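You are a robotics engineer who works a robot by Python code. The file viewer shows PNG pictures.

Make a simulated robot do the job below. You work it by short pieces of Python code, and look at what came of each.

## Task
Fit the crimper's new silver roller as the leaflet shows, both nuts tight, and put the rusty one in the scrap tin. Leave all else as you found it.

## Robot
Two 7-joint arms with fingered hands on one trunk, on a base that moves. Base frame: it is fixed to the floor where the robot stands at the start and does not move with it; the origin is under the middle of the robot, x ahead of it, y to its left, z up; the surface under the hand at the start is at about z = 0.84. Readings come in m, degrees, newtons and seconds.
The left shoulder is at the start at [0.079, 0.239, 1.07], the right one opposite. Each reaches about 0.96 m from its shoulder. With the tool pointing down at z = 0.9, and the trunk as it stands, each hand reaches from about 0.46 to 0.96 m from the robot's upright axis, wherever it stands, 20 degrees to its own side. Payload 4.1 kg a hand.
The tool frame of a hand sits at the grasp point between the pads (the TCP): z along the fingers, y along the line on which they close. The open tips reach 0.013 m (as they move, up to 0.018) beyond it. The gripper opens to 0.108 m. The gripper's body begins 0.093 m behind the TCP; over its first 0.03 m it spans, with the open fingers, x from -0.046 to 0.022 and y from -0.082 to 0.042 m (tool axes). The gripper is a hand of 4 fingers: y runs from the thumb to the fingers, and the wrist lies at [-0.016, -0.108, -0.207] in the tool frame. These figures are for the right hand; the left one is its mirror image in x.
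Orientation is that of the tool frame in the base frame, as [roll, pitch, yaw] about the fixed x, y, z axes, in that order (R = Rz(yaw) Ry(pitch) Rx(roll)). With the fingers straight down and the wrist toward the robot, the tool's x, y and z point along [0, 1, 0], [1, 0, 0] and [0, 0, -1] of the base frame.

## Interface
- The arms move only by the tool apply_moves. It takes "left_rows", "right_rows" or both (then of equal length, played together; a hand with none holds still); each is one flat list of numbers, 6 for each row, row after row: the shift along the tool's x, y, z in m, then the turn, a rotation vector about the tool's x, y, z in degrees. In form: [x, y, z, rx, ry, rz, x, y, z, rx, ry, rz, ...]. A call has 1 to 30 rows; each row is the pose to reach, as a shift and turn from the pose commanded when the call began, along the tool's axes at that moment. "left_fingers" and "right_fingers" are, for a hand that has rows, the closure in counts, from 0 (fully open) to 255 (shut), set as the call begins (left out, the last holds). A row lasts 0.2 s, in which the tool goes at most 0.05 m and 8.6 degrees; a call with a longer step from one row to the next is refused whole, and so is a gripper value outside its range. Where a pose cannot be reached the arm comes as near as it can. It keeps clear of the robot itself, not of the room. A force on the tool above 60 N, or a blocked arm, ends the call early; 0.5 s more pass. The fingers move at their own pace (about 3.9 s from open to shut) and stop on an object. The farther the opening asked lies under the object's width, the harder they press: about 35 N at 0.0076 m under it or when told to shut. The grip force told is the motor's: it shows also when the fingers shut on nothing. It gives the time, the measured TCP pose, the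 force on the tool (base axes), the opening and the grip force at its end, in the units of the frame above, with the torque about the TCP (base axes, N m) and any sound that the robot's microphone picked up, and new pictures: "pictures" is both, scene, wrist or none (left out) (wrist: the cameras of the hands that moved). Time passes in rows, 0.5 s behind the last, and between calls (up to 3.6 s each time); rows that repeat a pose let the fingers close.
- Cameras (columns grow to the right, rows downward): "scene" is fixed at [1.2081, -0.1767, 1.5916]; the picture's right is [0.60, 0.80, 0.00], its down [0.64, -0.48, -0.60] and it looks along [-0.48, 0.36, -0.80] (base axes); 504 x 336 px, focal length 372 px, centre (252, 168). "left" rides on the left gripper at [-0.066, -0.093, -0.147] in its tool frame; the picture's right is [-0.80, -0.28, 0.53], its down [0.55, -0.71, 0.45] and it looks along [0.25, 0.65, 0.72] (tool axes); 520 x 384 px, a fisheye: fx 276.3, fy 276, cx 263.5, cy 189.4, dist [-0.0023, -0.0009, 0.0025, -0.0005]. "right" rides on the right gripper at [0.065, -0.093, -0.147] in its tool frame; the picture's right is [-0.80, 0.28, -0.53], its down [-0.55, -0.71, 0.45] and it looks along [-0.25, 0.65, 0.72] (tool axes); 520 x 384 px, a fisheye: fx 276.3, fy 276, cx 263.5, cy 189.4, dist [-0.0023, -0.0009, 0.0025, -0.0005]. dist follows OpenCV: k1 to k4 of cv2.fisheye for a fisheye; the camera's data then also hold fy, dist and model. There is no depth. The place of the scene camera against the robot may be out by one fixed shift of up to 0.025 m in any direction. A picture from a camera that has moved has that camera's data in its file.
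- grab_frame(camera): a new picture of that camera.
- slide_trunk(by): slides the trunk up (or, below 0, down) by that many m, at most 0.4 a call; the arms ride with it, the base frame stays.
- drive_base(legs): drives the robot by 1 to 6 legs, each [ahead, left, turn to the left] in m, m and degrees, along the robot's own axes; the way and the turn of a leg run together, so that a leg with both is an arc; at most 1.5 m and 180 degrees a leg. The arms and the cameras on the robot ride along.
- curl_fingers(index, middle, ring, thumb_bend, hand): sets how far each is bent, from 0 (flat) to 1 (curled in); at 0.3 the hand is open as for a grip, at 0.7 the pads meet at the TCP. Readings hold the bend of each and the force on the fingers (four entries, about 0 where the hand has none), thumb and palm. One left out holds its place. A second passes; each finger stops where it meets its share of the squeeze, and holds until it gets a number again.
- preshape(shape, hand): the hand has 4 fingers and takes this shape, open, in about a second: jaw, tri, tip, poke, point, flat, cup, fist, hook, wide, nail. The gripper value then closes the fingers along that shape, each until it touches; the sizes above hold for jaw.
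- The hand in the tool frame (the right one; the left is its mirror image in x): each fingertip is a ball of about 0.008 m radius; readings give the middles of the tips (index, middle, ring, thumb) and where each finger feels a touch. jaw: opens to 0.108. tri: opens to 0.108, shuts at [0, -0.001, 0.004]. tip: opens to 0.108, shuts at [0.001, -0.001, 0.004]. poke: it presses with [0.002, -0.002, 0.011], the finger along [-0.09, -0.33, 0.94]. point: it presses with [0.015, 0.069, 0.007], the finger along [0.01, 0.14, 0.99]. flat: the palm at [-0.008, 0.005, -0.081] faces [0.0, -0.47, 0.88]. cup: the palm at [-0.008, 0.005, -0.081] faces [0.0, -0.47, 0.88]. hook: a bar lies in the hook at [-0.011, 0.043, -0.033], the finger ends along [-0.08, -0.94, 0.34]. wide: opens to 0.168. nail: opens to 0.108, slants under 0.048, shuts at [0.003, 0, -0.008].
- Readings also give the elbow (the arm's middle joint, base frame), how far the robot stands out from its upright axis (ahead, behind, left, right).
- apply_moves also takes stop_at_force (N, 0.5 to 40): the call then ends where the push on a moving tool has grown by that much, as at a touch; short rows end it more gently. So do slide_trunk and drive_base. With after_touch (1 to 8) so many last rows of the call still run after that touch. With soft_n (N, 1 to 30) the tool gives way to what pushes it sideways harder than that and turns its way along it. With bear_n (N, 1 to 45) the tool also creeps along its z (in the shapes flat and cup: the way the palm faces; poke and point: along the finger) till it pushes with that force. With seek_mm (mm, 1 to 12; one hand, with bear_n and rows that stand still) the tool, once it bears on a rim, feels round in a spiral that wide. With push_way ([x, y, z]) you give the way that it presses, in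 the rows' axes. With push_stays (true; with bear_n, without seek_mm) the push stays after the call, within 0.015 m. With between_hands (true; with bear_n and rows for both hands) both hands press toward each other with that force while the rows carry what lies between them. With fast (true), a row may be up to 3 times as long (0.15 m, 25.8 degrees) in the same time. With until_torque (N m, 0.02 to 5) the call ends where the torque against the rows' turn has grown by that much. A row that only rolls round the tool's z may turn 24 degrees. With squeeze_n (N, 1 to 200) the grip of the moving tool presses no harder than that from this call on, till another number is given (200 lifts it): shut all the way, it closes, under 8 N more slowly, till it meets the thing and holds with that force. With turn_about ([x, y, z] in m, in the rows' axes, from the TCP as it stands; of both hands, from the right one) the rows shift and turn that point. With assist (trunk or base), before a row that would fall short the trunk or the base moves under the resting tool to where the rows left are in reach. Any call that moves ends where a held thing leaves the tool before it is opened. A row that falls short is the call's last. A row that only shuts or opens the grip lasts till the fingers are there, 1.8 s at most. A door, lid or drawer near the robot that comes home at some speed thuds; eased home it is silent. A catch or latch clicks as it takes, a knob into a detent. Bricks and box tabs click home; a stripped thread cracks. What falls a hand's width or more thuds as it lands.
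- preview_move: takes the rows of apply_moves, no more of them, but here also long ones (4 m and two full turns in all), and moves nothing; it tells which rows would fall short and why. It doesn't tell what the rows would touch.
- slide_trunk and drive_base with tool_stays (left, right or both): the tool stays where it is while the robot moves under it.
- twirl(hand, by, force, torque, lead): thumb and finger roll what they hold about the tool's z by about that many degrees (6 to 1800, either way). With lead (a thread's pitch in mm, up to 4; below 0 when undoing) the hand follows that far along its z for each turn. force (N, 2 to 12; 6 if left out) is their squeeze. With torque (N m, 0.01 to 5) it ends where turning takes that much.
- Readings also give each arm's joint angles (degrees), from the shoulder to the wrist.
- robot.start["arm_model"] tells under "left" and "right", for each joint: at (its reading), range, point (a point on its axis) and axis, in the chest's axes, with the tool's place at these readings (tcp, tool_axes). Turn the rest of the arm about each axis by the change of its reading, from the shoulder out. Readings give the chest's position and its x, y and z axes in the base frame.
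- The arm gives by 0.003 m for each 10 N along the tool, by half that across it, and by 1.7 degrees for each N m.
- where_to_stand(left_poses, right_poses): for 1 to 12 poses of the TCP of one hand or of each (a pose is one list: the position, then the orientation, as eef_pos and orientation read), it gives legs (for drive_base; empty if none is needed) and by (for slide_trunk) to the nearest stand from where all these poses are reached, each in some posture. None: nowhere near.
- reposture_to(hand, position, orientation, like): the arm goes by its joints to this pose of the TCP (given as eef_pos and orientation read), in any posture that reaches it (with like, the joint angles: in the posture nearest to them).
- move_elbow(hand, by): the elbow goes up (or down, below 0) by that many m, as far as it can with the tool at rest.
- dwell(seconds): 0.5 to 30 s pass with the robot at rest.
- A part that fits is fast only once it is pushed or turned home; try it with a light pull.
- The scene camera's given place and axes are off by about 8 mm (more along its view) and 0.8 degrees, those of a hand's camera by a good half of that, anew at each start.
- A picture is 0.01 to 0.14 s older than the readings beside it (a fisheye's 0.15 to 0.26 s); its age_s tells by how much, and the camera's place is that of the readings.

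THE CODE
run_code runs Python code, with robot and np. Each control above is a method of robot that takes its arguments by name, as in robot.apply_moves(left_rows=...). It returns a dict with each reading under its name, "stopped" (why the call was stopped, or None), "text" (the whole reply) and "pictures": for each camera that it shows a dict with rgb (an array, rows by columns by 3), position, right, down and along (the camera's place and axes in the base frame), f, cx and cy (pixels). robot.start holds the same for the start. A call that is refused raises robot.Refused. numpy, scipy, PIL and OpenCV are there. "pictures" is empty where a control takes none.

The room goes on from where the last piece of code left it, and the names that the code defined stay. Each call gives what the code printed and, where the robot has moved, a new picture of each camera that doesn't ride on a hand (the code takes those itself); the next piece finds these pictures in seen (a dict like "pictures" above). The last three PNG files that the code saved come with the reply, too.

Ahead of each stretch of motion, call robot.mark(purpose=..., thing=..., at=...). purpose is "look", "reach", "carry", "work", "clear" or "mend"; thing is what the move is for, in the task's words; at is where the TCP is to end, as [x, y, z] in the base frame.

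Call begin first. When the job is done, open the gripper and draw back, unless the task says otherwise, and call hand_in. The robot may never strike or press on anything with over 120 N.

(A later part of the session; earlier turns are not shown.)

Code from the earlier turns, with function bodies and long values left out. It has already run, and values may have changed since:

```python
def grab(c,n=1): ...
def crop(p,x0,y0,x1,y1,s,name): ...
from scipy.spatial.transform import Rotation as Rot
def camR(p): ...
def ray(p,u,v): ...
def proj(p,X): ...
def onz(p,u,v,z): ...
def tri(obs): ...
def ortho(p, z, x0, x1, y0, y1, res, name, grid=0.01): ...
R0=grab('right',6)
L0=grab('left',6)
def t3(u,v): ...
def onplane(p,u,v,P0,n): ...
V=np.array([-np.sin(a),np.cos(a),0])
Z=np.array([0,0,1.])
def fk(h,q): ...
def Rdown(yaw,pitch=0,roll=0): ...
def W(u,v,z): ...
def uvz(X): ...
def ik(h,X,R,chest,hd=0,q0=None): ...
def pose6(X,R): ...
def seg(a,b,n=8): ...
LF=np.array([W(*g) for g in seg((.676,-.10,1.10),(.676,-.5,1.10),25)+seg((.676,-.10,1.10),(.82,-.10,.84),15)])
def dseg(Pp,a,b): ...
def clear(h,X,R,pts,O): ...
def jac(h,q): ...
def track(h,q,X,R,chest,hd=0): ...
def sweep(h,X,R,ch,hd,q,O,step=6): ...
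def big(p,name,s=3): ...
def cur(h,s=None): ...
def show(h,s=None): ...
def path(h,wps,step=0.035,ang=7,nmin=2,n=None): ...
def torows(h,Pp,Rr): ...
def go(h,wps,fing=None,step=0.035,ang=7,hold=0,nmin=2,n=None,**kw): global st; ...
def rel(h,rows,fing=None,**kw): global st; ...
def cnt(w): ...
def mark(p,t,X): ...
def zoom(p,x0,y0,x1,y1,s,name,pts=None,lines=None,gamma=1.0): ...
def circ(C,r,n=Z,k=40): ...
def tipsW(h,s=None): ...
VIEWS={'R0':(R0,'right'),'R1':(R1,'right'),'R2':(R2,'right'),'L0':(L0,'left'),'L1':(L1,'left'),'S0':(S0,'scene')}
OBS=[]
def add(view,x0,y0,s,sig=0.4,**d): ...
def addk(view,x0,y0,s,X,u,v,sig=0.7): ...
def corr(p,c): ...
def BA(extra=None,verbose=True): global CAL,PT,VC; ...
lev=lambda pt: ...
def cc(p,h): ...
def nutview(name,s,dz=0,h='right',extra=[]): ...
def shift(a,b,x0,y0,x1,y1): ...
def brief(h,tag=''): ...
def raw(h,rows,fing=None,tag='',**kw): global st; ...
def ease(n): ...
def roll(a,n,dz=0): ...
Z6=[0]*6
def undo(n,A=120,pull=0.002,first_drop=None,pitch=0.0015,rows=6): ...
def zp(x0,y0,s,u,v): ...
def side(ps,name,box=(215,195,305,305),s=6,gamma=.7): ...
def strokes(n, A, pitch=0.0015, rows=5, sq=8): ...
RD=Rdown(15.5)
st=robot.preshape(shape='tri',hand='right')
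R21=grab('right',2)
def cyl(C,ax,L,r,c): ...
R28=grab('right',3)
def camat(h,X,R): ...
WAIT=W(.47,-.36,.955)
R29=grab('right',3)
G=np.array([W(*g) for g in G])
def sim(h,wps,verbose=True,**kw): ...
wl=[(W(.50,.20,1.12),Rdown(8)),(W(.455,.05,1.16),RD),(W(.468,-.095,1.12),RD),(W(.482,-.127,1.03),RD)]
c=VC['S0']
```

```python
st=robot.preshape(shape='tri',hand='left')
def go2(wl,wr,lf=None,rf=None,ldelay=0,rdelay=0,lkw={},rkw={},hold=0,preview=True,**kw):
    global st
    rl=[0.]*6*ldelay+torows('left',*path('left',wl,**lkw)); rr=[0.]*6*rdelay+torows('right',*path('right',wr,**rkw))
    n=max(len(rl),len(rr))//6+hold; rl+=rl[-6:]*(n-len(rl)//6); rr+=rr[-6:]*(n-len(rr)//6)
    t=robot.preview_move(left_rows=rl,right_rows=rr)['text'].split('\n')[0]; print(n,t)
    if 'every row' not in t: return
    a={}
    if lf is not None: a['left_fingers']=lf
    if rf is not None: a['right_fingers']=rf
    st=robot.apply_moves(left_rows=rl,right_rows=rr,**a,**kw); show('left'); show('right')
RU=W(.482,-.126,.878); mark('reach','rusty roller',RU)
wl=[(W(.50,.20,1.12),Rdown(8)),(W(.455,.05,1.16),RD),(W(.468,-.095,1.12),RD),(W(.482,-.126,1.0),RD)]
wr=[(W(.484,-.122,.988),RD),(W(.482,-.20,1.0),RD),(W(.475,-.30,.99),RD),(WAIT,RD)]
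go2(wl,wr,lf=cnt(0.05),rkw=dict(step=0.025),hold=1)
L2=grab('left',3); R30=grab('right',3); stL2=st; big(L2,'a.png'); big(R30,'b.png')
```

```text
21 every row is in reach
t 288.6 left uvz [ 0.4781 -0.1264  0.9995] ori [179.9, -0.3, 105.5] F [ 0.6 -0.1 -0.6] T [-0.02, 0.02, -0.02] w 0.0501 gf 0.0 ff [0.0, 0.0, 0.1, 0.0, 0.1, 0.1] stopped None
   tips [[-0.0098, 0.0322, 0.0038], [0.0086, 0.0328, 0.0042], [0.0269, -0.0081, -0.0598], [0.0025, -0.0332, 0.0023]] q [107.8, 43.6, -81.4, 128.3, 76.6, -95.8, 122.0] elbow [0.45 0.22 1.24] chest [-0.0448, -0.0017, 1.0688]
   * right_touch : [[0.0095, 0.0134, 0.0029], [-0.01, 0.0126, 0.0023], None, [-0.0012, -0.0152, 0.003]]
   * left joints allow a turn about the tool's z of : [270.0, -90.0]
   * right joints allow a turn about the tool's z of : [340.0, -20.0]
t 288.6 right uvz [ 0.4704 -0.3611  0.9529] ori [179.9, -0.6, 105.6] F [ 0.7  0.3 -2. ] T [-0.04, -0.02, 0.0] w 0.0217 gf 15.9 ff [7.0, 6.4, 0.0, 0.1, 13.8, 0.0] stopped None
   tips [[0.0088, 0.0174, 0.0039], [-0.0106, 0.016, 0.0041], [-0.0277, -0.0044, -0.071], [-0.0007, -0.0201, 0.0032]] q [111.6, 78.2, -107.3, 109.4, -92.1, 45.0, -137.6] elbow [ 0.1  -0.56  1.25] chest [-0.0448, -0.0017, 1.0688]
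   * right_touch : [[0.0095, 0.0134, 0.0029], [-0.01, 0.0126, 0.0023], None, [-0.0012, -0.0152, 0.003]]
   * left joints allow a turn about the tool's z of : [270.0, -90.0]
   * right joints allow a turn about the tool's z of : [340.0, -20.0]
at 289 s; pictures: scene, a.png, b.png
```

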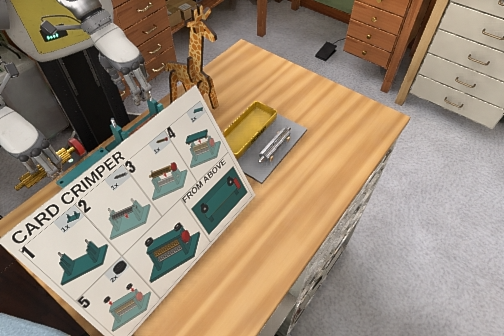

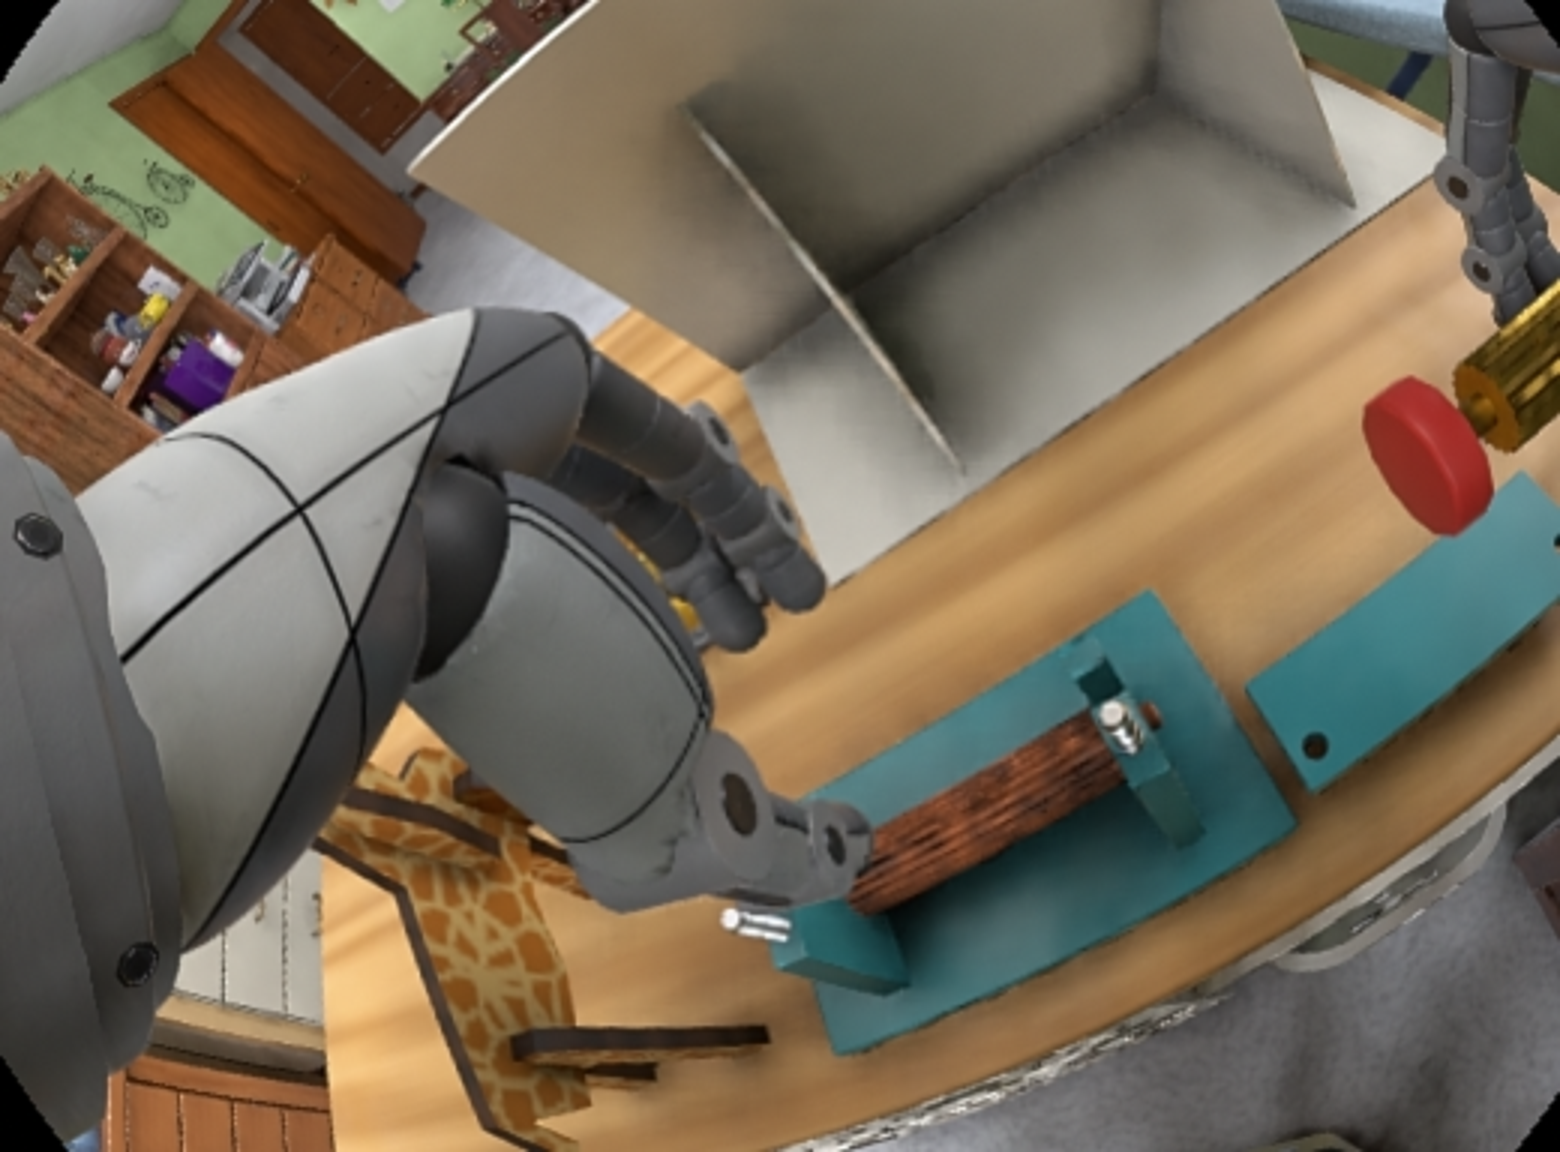

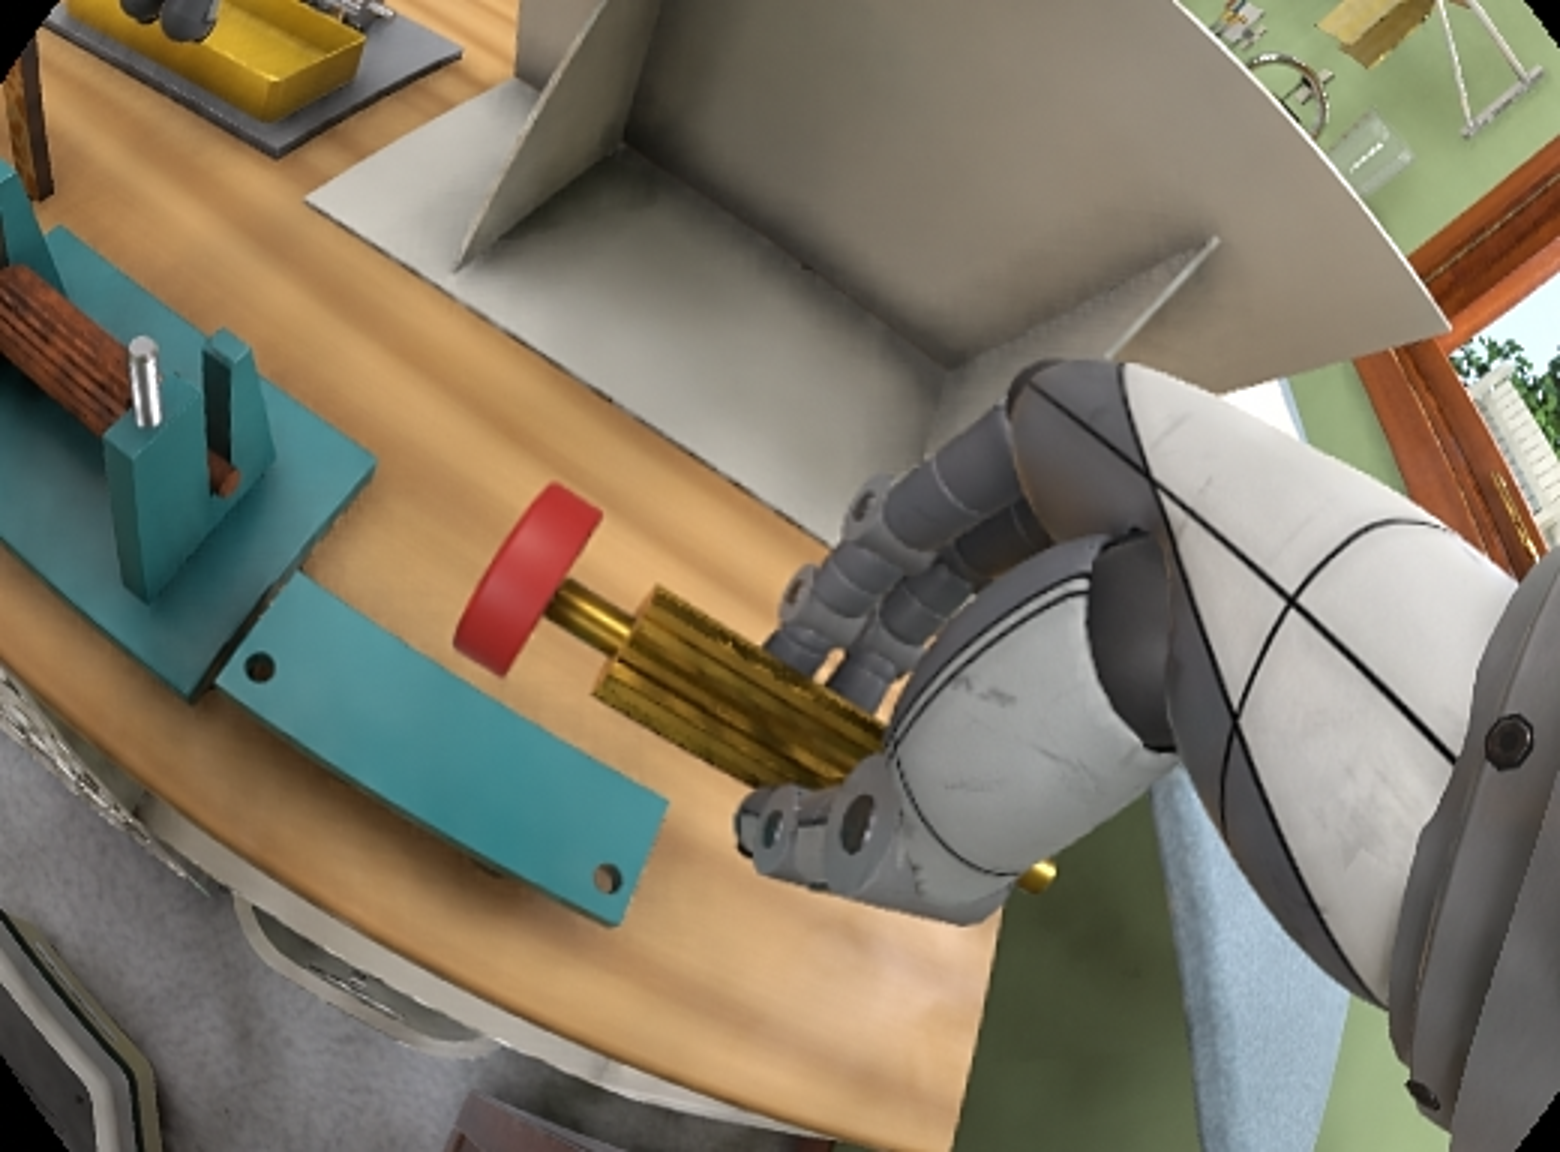

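```python
VIEWS['L2']=(L2,'left'); VIEWS['R30']=(R30,'right'); VIEWS['R21']=(R21,'right')
add('L2',0,0,3,0.7,sR=(1112,713),sL=(730,918),B=(1151,588),C=(1298,821),D=(833,1053),pL=(888,994),pRi=(1179,850),pR=(1204,834),G1=(965,477),TL=(410,170),SC=(831,587))
add('R30',0,0,3,0.7,sR=(143,346),A=(59,225),B=(377,461),C=(190,692),pR=(147,603),SC=(304,201),G1=(455,273),MNR=(276,151),MFR=(463,49),axR=(228,484))
add('R21',0,0,3,0.7,sL=(506,696),A=(462,579),D=(315,814),brL=(517,608),SC=(683,517),MNR=(635,454),MFR=(741,286),MFL=(461,109),TL=(1076,55),rL=(488,138),rR=(683,254),g1=(404,530),g2=(259,728))
T=tipsW('left',stL2); addk('L2',0,0,3,T[0],797,583,0.8); addk('L2',0,0,3,T[1],738,622,0.8)
BA(lev,verbose=False)
for n in ['sL','sR','axR','rL','rR','MFL']: print(n,uvz(PT[n]))
sim('left',[(W(.482,-.126,.879),RD)])
zoom(cc(L2,'left'),220,170,440,360,6,'a.png',pts=list(T)+[PT[n] for n in ['sL','sR','B','C','D','pL','pR','axR']],lines=cyl(W(.481,-.125,.8765),V,.104,.0135,VC['L2']))
```

```text
rms 0.9332798142431111
right [-1.2385 -1.2241 -2.6485] [ 0.0741 -0.2913  0.4039]
left [1.0125 6.0404 2.5154] [-0.1445 -0.3676 -0.4148]
scene [ 3.2748 -2.7335  8.1324] [0.3568 0.0152 0.3441]
  big R16 g1 [0.4298 2.219 ]
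  big L2 pL [ 7.1747 -3.0143]
  big R3 [ 0.5194 -0.0501  0.942 ] [-0.8588  1.6648]
  big R5 [ 0.5057 -0.1046  0.9446] [-1.7232 -0.2509]
sL [ 0.4605 -0.0646  0.9481]
sR [ 0.4607 -0.1844  0.9482]
axR [ 0.4802 -0.1948  0.8771]
rL [0.7735 0.1227 0.8615]
rR [ 0.7787 -0.0163  0.8618]
MFL [0.8063 0.1633 0.8447]
[ 0.479 -0.126  0.973] [105.  43. -84. 129.  73. -95. 123.] G 0.08 L 0.14 | [117.  43. -97. 129.  76. -82. 126.] G 0.094
[ 0.48  -0.126  0.939] [102.  41. -87. 130.  68. -94. 126.] G 0.063 L 0.15 | [113.  42. -98. 130.  71. -83. 129.] G 0.091
[ 0.481 -0.126  0.905] [ 99.  40. -90. 130.  64. -93. 127.] G 0.052 L 0.16 | [108.  40. -99. 130.  66. -84. 131.] G 0.07
[ 0.482 -0.126  0.879] [ 97.  39. -92. 129.  60. -92. 129.] G 0.047 L 0.17 | [104.  39. -99. 130.  62. -85. 132.] G 0.056
every row is in reach
at 289 s; pictures: scene, a.png
```

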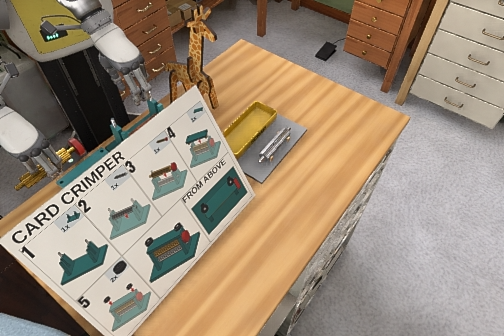

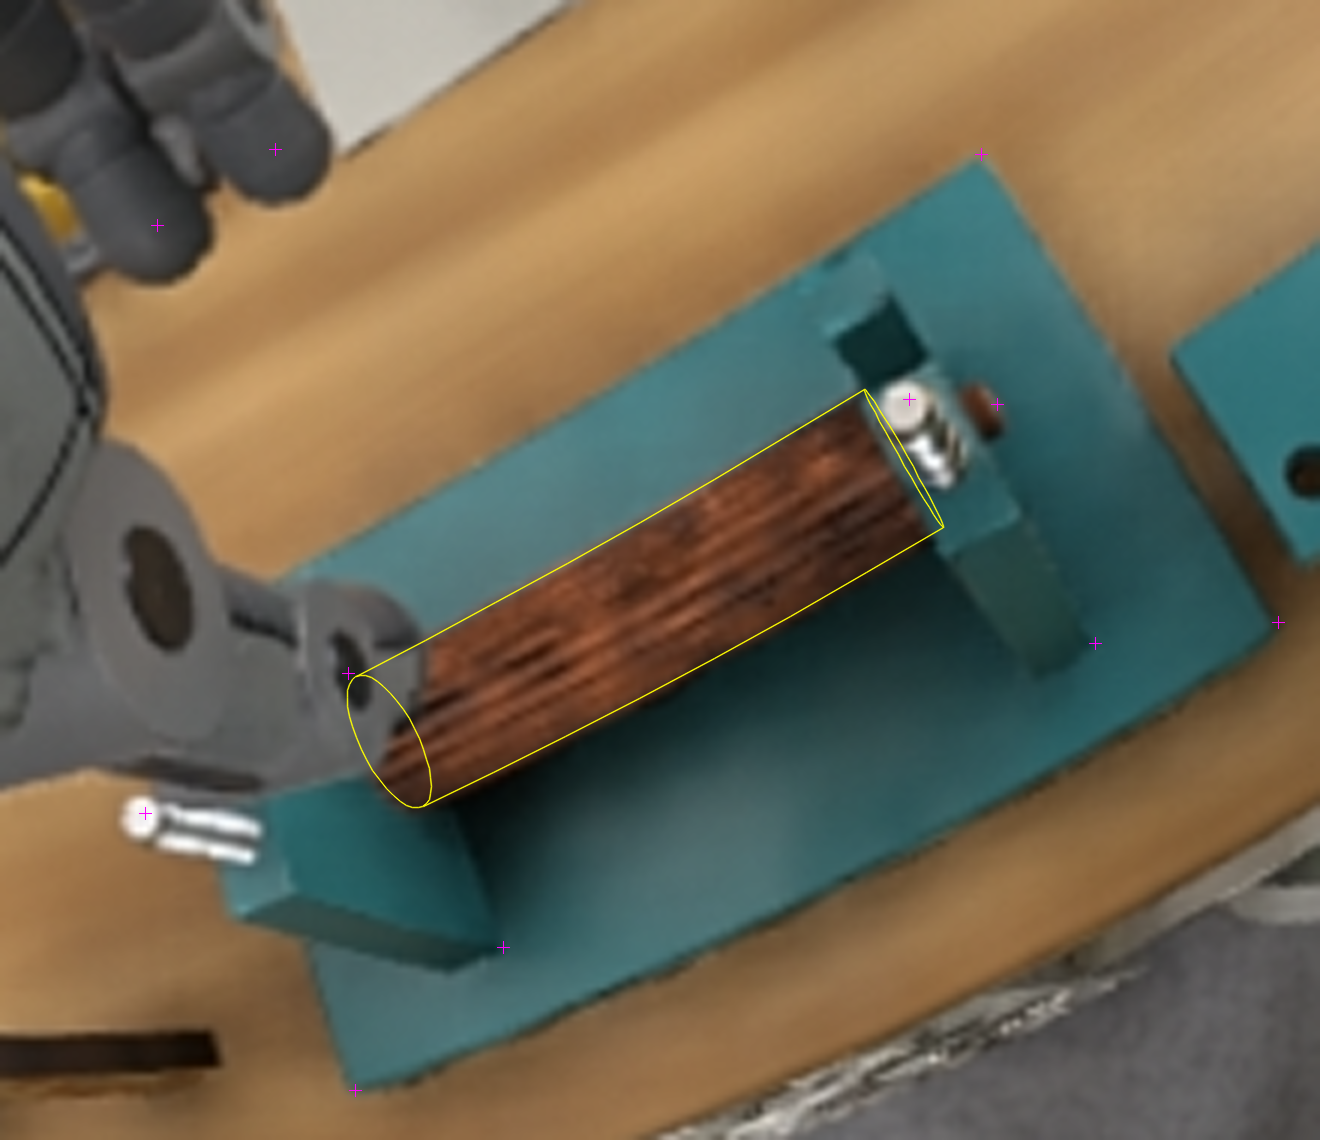

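```python
OBS[:]=[o for o in OBS if not (o[0]=='L2' and o[1]=='pL')]; add('L2',220,170,6,0.7,pL=(498,952))
go('left',[(W(.4815,-.1258,.93),RD),(W(.4815,-.1258,.879),RD)],fing=cnt(0.042),n=8)
L3=grab('left',2); R31=grab('right',2)
zoom(cc(L3,'left'),200,130,440,360,5,'a.png',pts=list(tipsW('left'))+[PT[n] for n in ['sR','B','C','pR','axR']]); zoom(R31,0,0,160,240,5,'b.png')
```

```text
t 290.7 left uvz [ 0.4849 -0.1272  0.8806] ori [180.0, 0.3, 105.5] F [-0.2  0.1  0.3] T [-0.04, 0.02, -0.02] w 0.042 gf 0.1 ff [0.0, 0.0, 0.0, 0.0, 0.1, 0.1] stopped None
   tips [[-0.0091, 0.0284, 0.0039], [0.0085, 0.0278, 0.0041], [0.0269, -0.0081, -0.0598], [0.0018, -0.0288, 0.0036]] q [96.9, 39.1, -91.1, 129.6, 60.1, -92.9, 128.7] elbow [0.48 0.21 1.17] chest [-0.0447, -0.0018, 1.0691]
   * right_touch : [[0.0098, 0.0124, 0.0027], [-0.0099, 0.0121, 0.0039], None, [-0.0012, -0.0149, 0.0025]]
   * left joints allow a turn about the tool's z of : [90.0, -50.0]
at 291 s; pictures: scene, a.png, b.png
```

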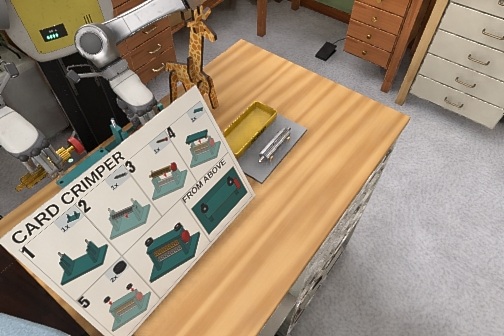

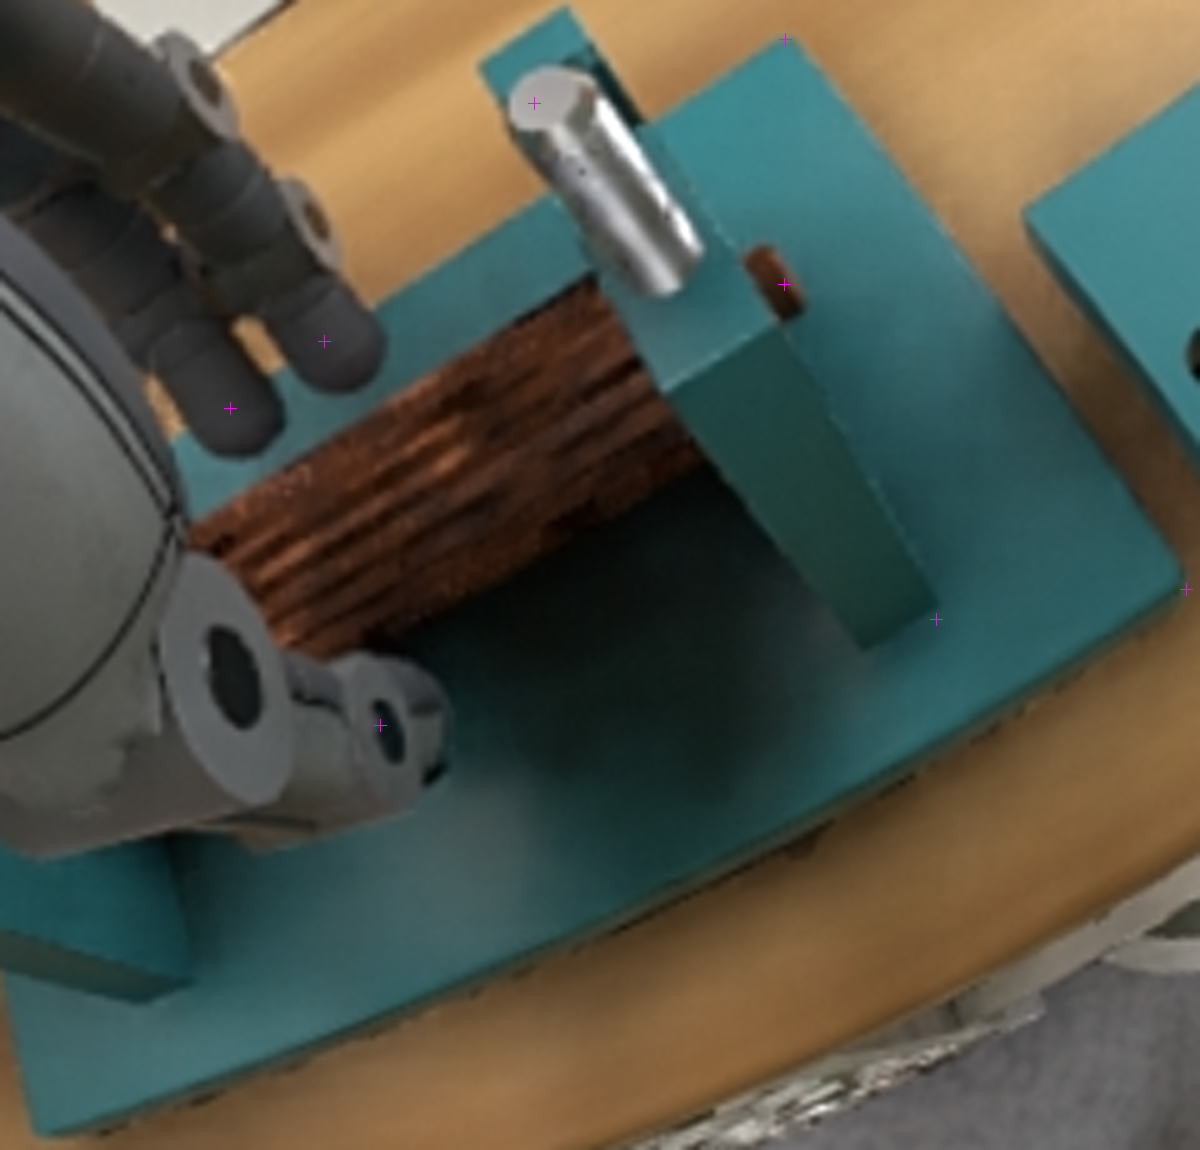

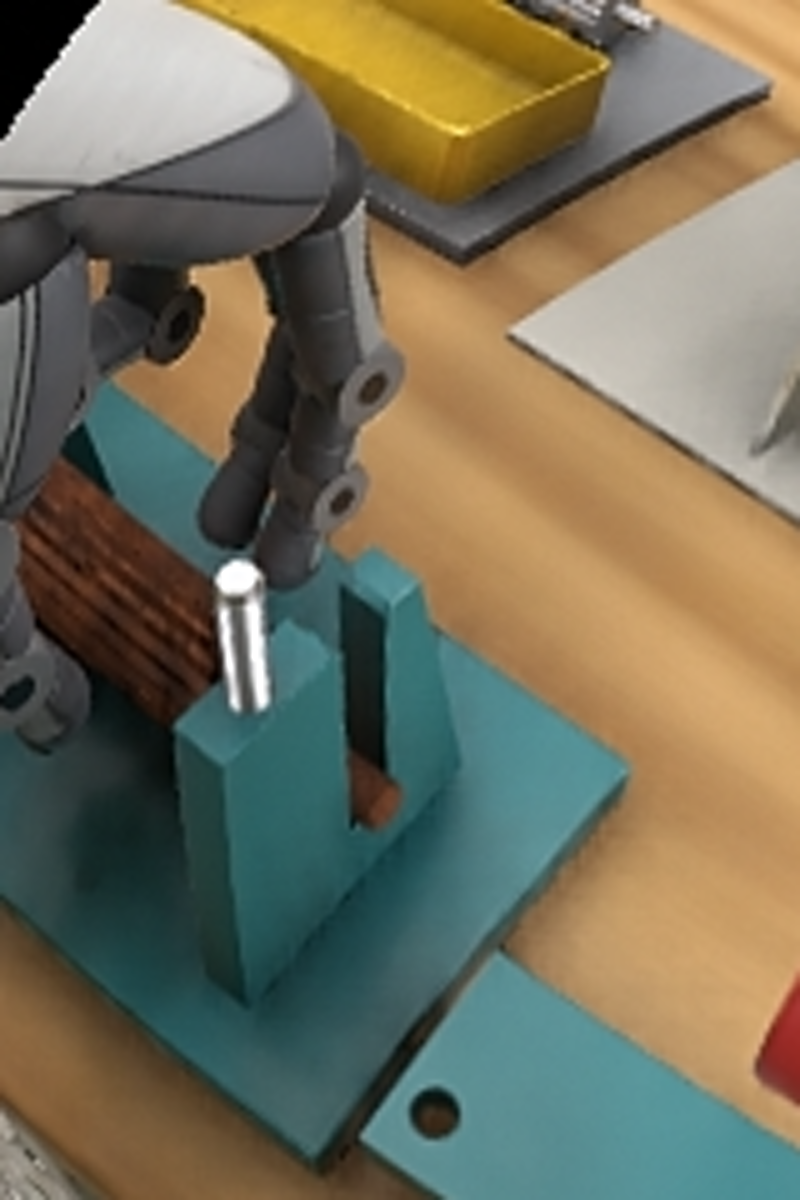

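```python
rel('left',[[0.0007,-0.0033,0.001]]*4,fing=255,squeeze_n=16)
L4=grab('left',3); R32=grab('right',3); stL4=st
zoom(cc(L4,'left'),200,130,440,360,5,'a.png',pts=list(tipsW('left'))+[PT[n] for n in ['sR','B','C','pR','axR']])
```

```text
t 292.0 left uvz [ 0.4812 -0.1258  0.8779] ori [180.0, 0.3, 105.5] F [1.5 0.2 1. ] T [0.0, 0.0, 0.05] w 0.0249 gf 16.1 ff [4.1, 4.3, 0.0, 0.0, 7.3, 0.1] stopped None
   tips [[-0.0088, 0.0186, 0.004], [0.0083, 0.0201, 0.0042], [0.0273, -0.0066, -0.0611], [0.0003, -0.0195, 0.0026]] q [96.9, 39.1, -91.1, 130.2, 60.1, -93.3, 129.3] elbow [0.48 0.21 1.17] chest [-0.0444, -0.0017, 1.0691]
   * left_mean force : [0.84, 0.43, 0.28]
   * left_touch : [[-0.0086, 0.0145, 0.0043], [0.0087, 0.0139, 0.0041], None, [0.0016, -0.0146, 0.0034]]
   * right_mean force : [0.04, -0.05, -2.47]
   * right_touch : [[0.0101, 0.0116, 0.0034], [-0.0104, 0.0126, 0.0034], None, [-0.0011, -0.015, 0.0032]]
   * left joints allow a turn about the tool's z of : [90.0, -50.0]
at 292 s; pictures: scene, a.png
```

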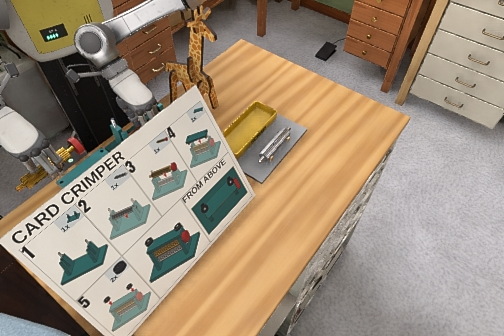

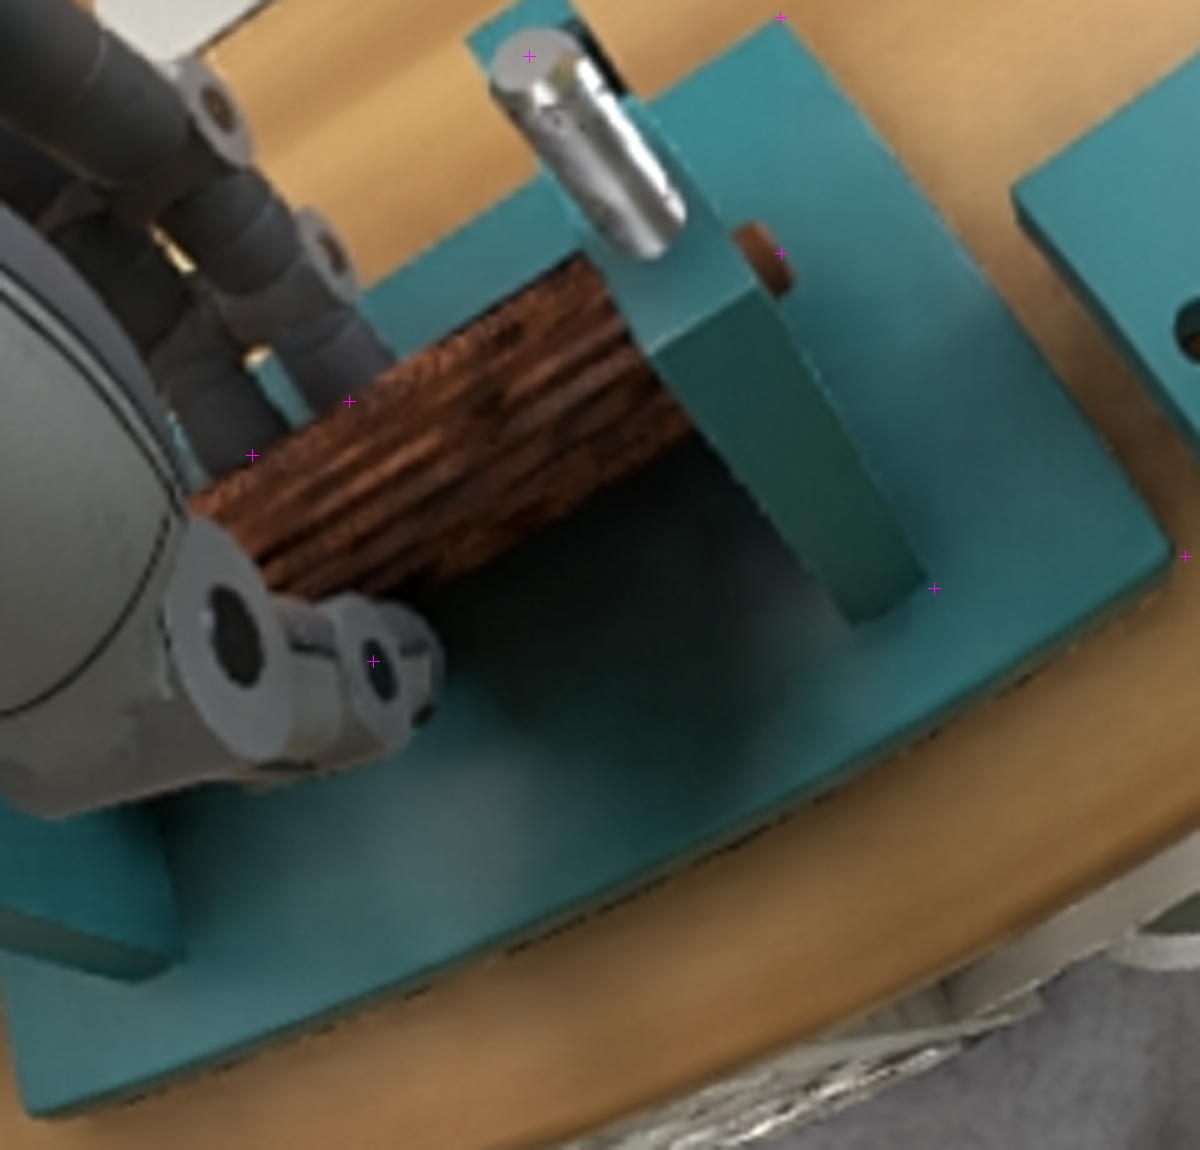

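```python
VIEWS['L4']=(L4,'left')
add('L4',200,130,5,0.7,sR=(533,59),B=(778,17),C=(1175,545),pR=(927,577),pRi=(855,627),pL=(186,958),D=(25,1110))
add('R1',0,0,3,1.2,tFL=(121,238),tFR=(387,329),tNR=(345,425),tNL=(57,317))
add('L1',0,0,3,1.2,tFL=(993,363),tFR=(1205,133),tNR=(1325,163),tNL=(1104,427))
add('L0',0,0,3,1.2,tFL=(1046,430),tFR=(1270,168),tNR=(1400,207),tNL=(1178,510))
add('R0',0,0,3,1.2,tFL=(53,283),tFR=(331,380),tNR=(284,489))
add('R30',0,0,3,1.2,tFR=(364,38),tNR=(276,80))
BA(lev,verbose=False)
for n in ['sL','sR','axR','rL','rR','MFL','tFL','tFR','tNR','tNL']: print(n,uvz(PT[n]))
TIN=(PT['tFL']+PT['tFR']+PT['tNR']+PT['tNL'])/4; TIN[2]=0.862
mark('carry','rusty roller',TIN)
raw('left',[[0,0,-0.005*k] for k in range(1,13)],stop_at_force=12,tag='lift')
L5=grab('left',3); stL5=st
side([L4,L5],'a.png',box=(200,130,400,330),s=4)
```

```text
rms 0.7713267338611928
right [-1.4234 -1.0064 -2.4328] [ 0.119  -0.2375  0.4123]
left [0.8694 5.7062 1.1003] [-0.2552 -0.3456 -0.4786]
scene [ 2.4429 -3.8579  8.1195] [0.288  0.0649 0.3028]
  big R0 C [-0.0155 -0.6663]
  big R16 D [ 1.5839 -0.5582]
  big R16 g1 [0.4493 2.2921]
  big L4 D [0.7797 1.6631]
  big R3 [ 0.5194 -0.0501  0.942 ] [-0.854   1.6177]
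  big R5 [ 0.5057 -0.1046  0.9446] [-1.7368 -0.3033]
sL [ 0.4606 -0.0647  0.9478]
sR [ 0.4608 -0.1845  0.9479]
axR [ 0.4803 -0.195   0.8769]
rL [0.7736 0.1226 0.8615]
rR [ 0.7787 -0.0165  0.862 ]
MFL [0.8063 0.1632 0.8449]
tFL [0.7193 0.1424 0.8719]
tFR [ 0.7269 -0.0402  0.8733]
tNR [ 0.6554 -0.0452  0.8745]
tNL [0.6497 0.1398 0.8718]
lift t 294.9 [ 0.4804 -0.1261  0.9387] ori [-180.0, 0.4, 105.5] F [ 0.5  0.3 -2.7] Tz -0.01 w 0.0225 ff 7.3 14.0 touch [[-0.0097, 0.0138, 0.0041], [0.0089, 0.0146, 0.0033], [0.0012, -0.0147, 0.003]]  []
at 295 s; pictures: scene, a.png
```

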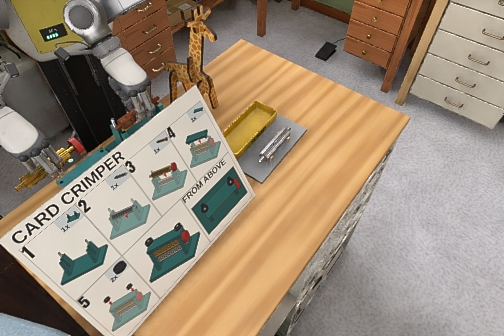

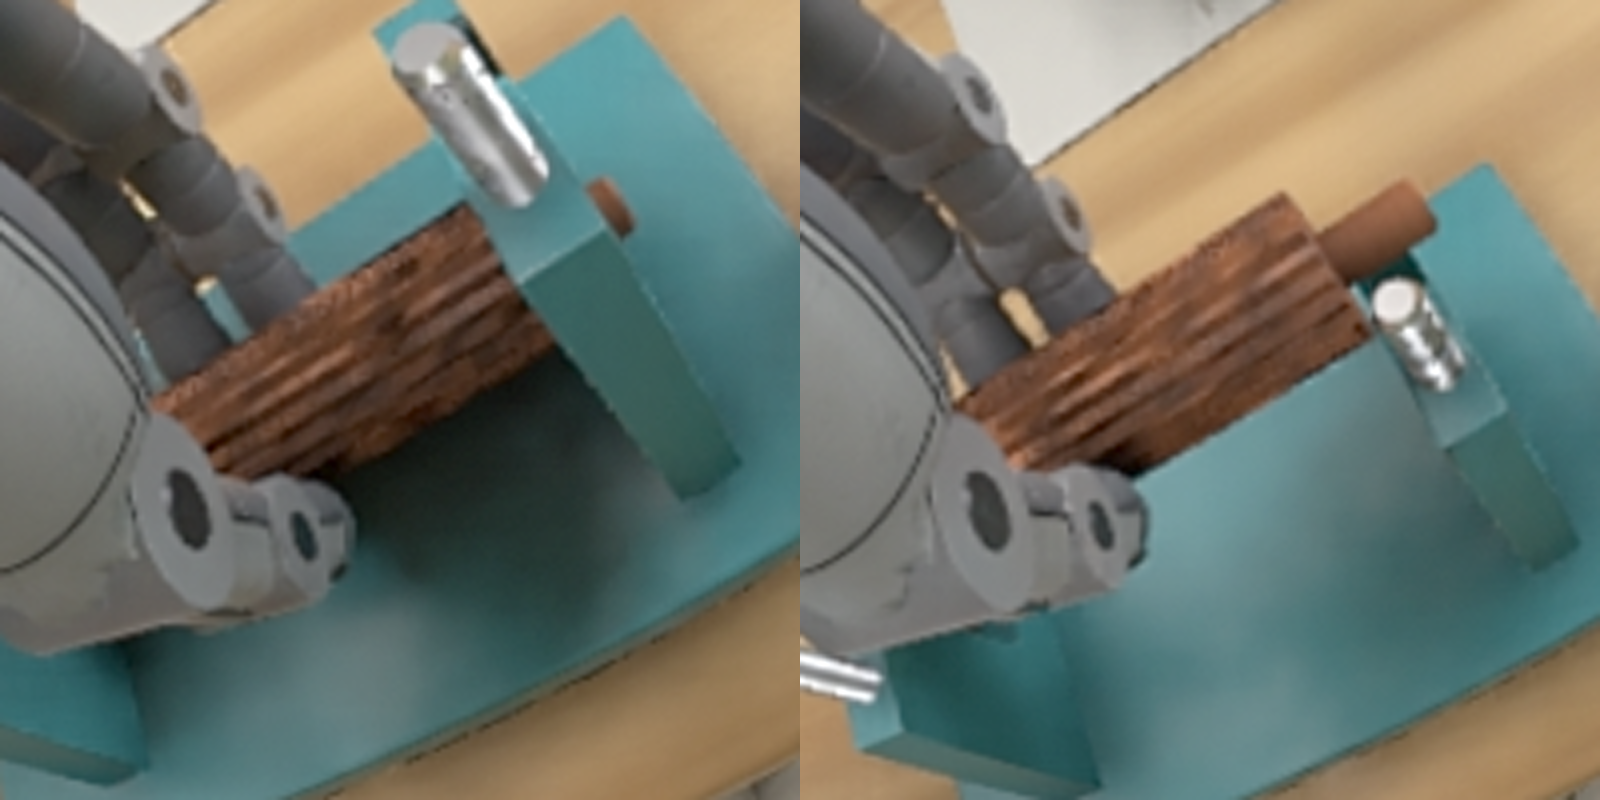

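```python
X3=W(0.4849,-0.1272,0.8806); R3_=Rot.from_euler('xyz',[180,0.3,105.5],degrees=True).as_matrix()
for n,a_,b_ in [('PIP',(203,88),(373,385)),('DIP',(313,218),(343,498)),('tip',(335,340),(285,558)),('thumbIP',(385,728),(18,692))]:
    X,e=tri([(cc(L3,'left'),*zp(200,130,5,*a_)),(VC['R30'],*zp(0,0,5,*b_))]); print(n,R3_.T@(X-X3),e)
```

```text
PIP [-0.0201  0.0412 -0.037 ] [[-1.0, -0.4], [-0.0, 0.8]]
DIP [-0.0196  0.0344 -0.0124] [[-0.4, -0.2], [-0.0, 0.3]]
tip [-0.0118  0.0246  0.0013] [[0.5, 0.3], [0.1, -0.4]]
thumbIP [-0.0098 -0.0416 -0.0214] [[0.5, 0.5], [0.1, -0.4]]
at 295 s; pictures: none, as the robot has not moved
```

```python
at_=np.radians(17.3); TU=np.array([np.cos(at_),np.sin(at_),0]); TV=np.array([-np.sin(at_),np.cos(at_),0])
def tinclear(X,R,op=0.004):
    sp=[]
    for x in (-.009,.009):
        for p in seg((x,.019+op,.004),(x,.030+op,-.009),4): sp.append((p,.008))
        for p in seg((x,.030+op,-.009),(x,.040+op/2,-.033),5): sp.append((p,.0095))
    for p in seg((0,-.0195-op,.003),(0,-.036-op,-.018),4): sp.append((p,.009))
    for x in (-.05,.052): sp.append((np.array([x,0,.002]),.014))
    for x in (-.065,.067): sp.append((np.array([x,0,.002]),.006))
    m=1;fl=1
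    for p,r in sp:
        w=X+R@p; a=(w-TIN)@TU; b=(w-TIN)@TV; dz=max(0,w[2]-.874)
        m=min(m,np.hypot(abs(a)-.035,dz)-r,np.hypot(abs(b)-.091,dz)-r); fl=min(fl,w[2]-r-.847)
    return m,fl
ch=np.array(st['chest position'])
for pitch in (15,20,25,30,35):
  for yaw,roll_ in ((17.3,0),(10,0),(17.3,-10),(17.3,-20)):
    R=Rdown(yaw,pitch,roll_); best=None
    for du in np.arange(-.02,.021,.002):
        zb=None
        for z in np.arange(.90,.855,-.002):
            X=TIN+du*TU+0.010*TV; X[2]=z; m,fl=tinclear(X,R)
            if m<.003 or fl<0: break
            zb=X.copy()
        if zb is not None and (best is None or zb[2]<=best[1][2]+1e-6): best=(du,zb)
    X=best[1]; gs=[]
    for dz in (0,.05,.1,.15,.2):
        q,e,pts=ik('left',X+Z*dz,R,ch,q0=np.array([85,50,-85,80,90,-80,60.])); gs.append(clear('left',X+Z*dz,R,pts,G).min())
        if dz==0: q0_=q; wr_=uvz(pts[5])
    print(pitch,yaw,roll_,'du',round(best[0],3),uvz(X).round(3),'G',np.round(gs,3),q0_.round(0),wr_.round(2))
```

```text
15 17.3 0 du -0.016 [0.671 0.059 0.882] G [-0.017 -0.003  0.012  0.03   0.025] [ 88.  62. -86. 106.  75. -74.  83.] [0.62 0.07 1.11]
15 10 0 du -0.01 [0.677 0.059 0.884] G [-0.008  0.002  0.02   0.037  0.031] [ 86.  63. -84. 104.  76. -72.  74.] [0.63 0.08 1.11]
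15 17.3 -10 du -0.016 [0.671 0.059 0.882] G [ 0.013 -0.01   0.025  0.036  0.026] [ 80.  66. -78. 108.  74. -68.  84.] [0.62 0.11 1.1 ]
15 17.3 -20 du -0.012 [0.675 0.059 0.884] G [ 0.012 -0.01   0.029  0.044  0.03 ] [ 72.  69. -69. 109.  74. -62.  84.] [0.62 0.15 1.09]
20 17.3 0 du -0.012 [0.675 0.059 0.882] G [-0.005  0.012  0.026  0.04   0.03 ] [ 89.  61. -87. 101.  82. -74.  78.] [0.64 0.07 1.11]
20 10 0 du -0.012 [0.675 0.059 0.884] G [-0.001  0.014  0.028  0.04   0.03 ] [ 88.  61. -85. 100.  83. -73.  70.] [0.65 0.08 1.12]
20 17.3 -10 du -0.014 [0.673 0.059 0.882] G [0.022 0.005 0.036 0.042 0.029] [ 82.  65. -79. 104.  81. -69.  79.] [0.64 0.11 1.11]
20 17.3 -20 du -0.014 [0.673 0.059 0.884] G [0.017 0.003 0.039 0.046 0.029] [ 74.  68. -71. 106.  81. -63.  80.] [0.64 0.15 1.1 ]
25 17.3 0 du -0.016 [0.671 0.059 0.882] G [0.007 0.022 0.033 0.041 0.027] [ 90.  59. -87.  97.  89. -75.  74.] [0.66 0.07 1.12]
25 10 0 du -0.012 [0.675 0.059 0.886] G [0.014 0.028 0.038 0.044 0.031] [ 89.  59. -86.  95.  89. -75.  65.] [0.67 0.08 1.12]
25 17.3 -10 du -0.014 [0.673 0.059 0.886] G [0.031 0.019 0.046 0.045 0.029] [ 84.  64. -79.  99.  89. -70.  74.] [0.66 0.11 1.11]
25 17.3 -20 du -0.01 [0.677 0.059 0.89 ] G [0.029 0.024 0.056 0.049 0.034] [ 76.  67. -71. 100.  90. -65.  74.] [0.66 0.15 1.1 ]
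30 17.3 0 du -0.018 [0.669 0.059 0.884] G [0.022 0.035 0.043 0.043 0.026] [ 91.  58. -87.  92.  95. -77.  69.] [0.68 0.08 1.12]
30 10 0 du -0.014 [0.673 0.059 0.888] G [0.026 0.039 0.047 0.045 0.03 ] [ 91.  57. -87.  90.  96. -77.  61.] [0.68 0.07 1.12]
30 17.3 -10 du -0.014 [0.673 0.059 0.888] G [0.042 0.034 0.055 0.046 0.031] [ 85.  62. -80.  94.  95. -73.  70.] [0.68 0.11 1.12]
30 17.3 -20 du -0.012 [0.675 0.059 0.892] G [0.042 0.037 0.066 0.048 0.033] [ 78.  65. -71.  96.  96. -68.  70.] [0.68 0.15 1.11]
35 17.3 0 du -0.02 [0.667 0.058 0.886] G [0.035 0.048 0.051 0.043 0.026] [ 91.  56. -87.  87. 101. -80.  65.] [0.7  0.08 1.12]
35 10 0 du -0.016 [0.671 0.059 0.89 ] G [0.037 0.05  0.055 0.044 0.03 ] [ 92.  55. -87.  85. 101. -80.  57.] [0.7  0.07 1.12]
35 17.3 -10 du -0.014 [0.673 0.059 0.892] G [0.055 0.049 0.065 0.046 0.032] [ 86.  60. -80.  88. 101. -76.  65.] [0.7  0.11 1.12]
35 17.3 -20 du -0.01 [0.677 0.059 0.896] G [0.056 0.055 0.075 0.048 0.037] [ 79.  63. -71.  90. 102. -72.  65.] [0.7  0.15 1.11]
at 295 s; pictures: none, as the robot has not moved
```

```python
_clear=clear
def clear(h,X,R,pts,O):
    return np.r_[_clear(h,X,R,pts,O),dseg(O,X-R[:,0]*.06,X+R[:,0]*.06)-.014]
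RT=Rdown(17.3,33,-10)
wl=[(W(.483,-.128,1.04),RD),(W(.50,-.125,1.17),Rdown(15.5,5)),(W(.595,-.04,1.25),Rdown(16,15,-3)),(W(.70,.05,1.19),Rdown(17,25,-7)),(W(.715,.059,1.08),Rdown(17.3,31,-10)),(W(.688,.059,.945),RT)]
sim('left',wl,step=0.033)
```

```text
[ 0.48  -0.127  0.958] [103.  42. -85. 129.  71. -94. 124.] G 0.07 L 0.14 | [115.  43. -97. 130.  74. -82. 128.] G 0.07
[ 0.481 -0.127  0.979] [105.  43. -83. 129.  73. -95. 123.] G 0.075 L 0.13 | [117.  44. -96. 129.  77. -82. 126.] G 0.075
[ 0.482 -0.128  1.002] [107.  44. -81. 128.  76. -95. 121.] G 0.076 L 0.13 | [120.  45. -96. 128.  80. -82. 123.] G 0.076
[ 0.482 -0.128  1.027] [109.  44. -80. 126.  79. -96. 119.] G 0.077 L 0.13 | [122.  45. -95. 126.  83. -82. 121.] G 0.077
[ 0.484 -0.128  1.053] [111.  45. -78. 124.  82. -96. 116.] G 0.081 L 0.13 | [125.  46. -94. 124.  87. -82. 117.] G 0.081
[ 0.486 -0.128  1.082] [113.  46. -76. 121.  86. -97. 113.] G 0.082 L 0.13 | [127.  47. -92. 121.  92. -83. 113.] G 0.082
[ 0.489 -0.127  1.113] [115.  46. -74. 117.  90. -98. 109.] G 0.08 L 0.13 | [129.  48. -91. 117.  96. -84. 109.] G 0.08
[ 0.494 -0.126  1.143] [117.  47. -72. 113.  93. -99. 105.] G 0.072 L 0.14 | [130.  48. -90. 113.  99. -85. 104.] G 0.072
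[ 0.5   -0.125  1.168] [ 118.   46.  -71.  108.   95. -101.  102.] G 0.072 L 0.14 | [132.  48. -89. 108. 102. -87. 100.] G 0.072
[ 0.51  -0.119  1.191] [ 119.   47.  -70.  104.   97. -101.   97.] G 0.072 L 0.15 | [132.  49. -88. 103. 105. -88.  95.] G 0.072
[ 0.529 -0.102  1.214] [ 119.   48.  -70.   98.   98. -102.   92.] G 0.071 L 0.15 | [132.  50. -88.  98. 107. -90.  89.] G 0.071
[ 0.553 -0.08   1.234] [ 119.   50.  -69.   93.   99. -104.   86.] G 0.06 L 0.15 | [132.  51. -88.  92. 109. -91.  82.] G 0.06
[ 0.578 -0.056  1.247] [ 118.   51.  -69.   87.  100. -104.   80.] G 0.059 L 0.15 | [131.  52. -89.  86. 110. -92.  76.] G 0.059
[ 0.601 -0.035  1.25 ] [ 117.   52.  -69.   82.  100. -105.   75.] G 0.064 L 0.15 | [129.  53. -89.  81. 111. -93.  71.] G 0.064
[ 0.627 -0.012  1.244] [ 116.   52.  -69.   77.  100. -105.   70.] G 0.074 L 0.14 | [127.  53. -90.  76. 112. -94.  66.] G 0.074
[0.655 0.012 1.232] [ 114.   53.  -69.   72.  100. -104.   64.] G 0.084 L 0.13 | [124.  54. -90.  71. 112. -94.  61.] G 0.084
[0.679 0.033 1.215] [ 111.   53.  -69.   67.  100. -103.   60.] G 0.094 L 0.13 | [121.  54. -89.  66. 112. -94.  57.] G 0.094
[0.696 0.047 1.197] [ 109.   52.  -70.   63.  100. -103.   56.] G 0.103 L 0.12 | [118.  53. -89.  63. 112. -94.  54.] G 0.103
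[0.704 0.052 1.177] [ 107.   52.  -70.   63.  101. -102.   56.] G 0.095 L 0.12 | [116.  53. -88.  62. 113. -94.  53.] G 0.095
[0.71  0.056 1.147] [ 104.   53.  -70.   64.  101. -100.   56.] G 0.081 L 0.1 | [113.  54. -87.  63. 112. -92.  53.] G 0.081
[0.713 0.058 1.115] [101.  54. -70.  66. 102. -98.  56.] G 0.071 L 0.1 | [109.  55. -85.  65. 112. -90.  54.] G 0.071
[0.715 0.059 1.084] [ 98.  55. -70.  68. 102. -96.  57.] G 0.07 L 0.09 | [106.  56. -84.  67. 111. -89.  55.] G 0.07
[0.714 0.059 1.057] [ 96.  55. -70.  71. 102. -93.  58.] G 0.075 L 0.09 | [103.  56. -83.  70. 110. -87.  56.] G 0.075
[0.711 0.059 1.031] [ 94.  56. -70.  74. 102. -91.  59.] G 0.082 L 0.09 | [100.  57. -83.  73. 109. -85.  57.] G 0.082
[0.707 0.059 1.007] [ 92.  57. -71.  77. 101. -89.  61.] G 0.089 L 0.09 | [ 98.  58. -82.  76. 108. -83.  59.] G 0.089
[0.701 0.059 0.984] [ 90.  58. -71.  80. 101. -87.  62.] G 0.084 L 0.09 | [ 96.  59. -82.  79. 106. -81.  61.] G 0.084
[0.695 0.059 0.964] [ 88.  58. -72.  82. 100. -85.  63.] G 0.07 L 0.09 | [ 93.  59. -81.  82. 105. -80.  62.] G 0.07
[0.688 0.059 0.945] [ 86.  59. -72.  85.  99. -83.  64.] G 0.058 L 0.1 | [ 91.  60. -81.  85. 104. -79.  63.] G 0.058
every row is in reach
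at 295 s; pictures: scene
```

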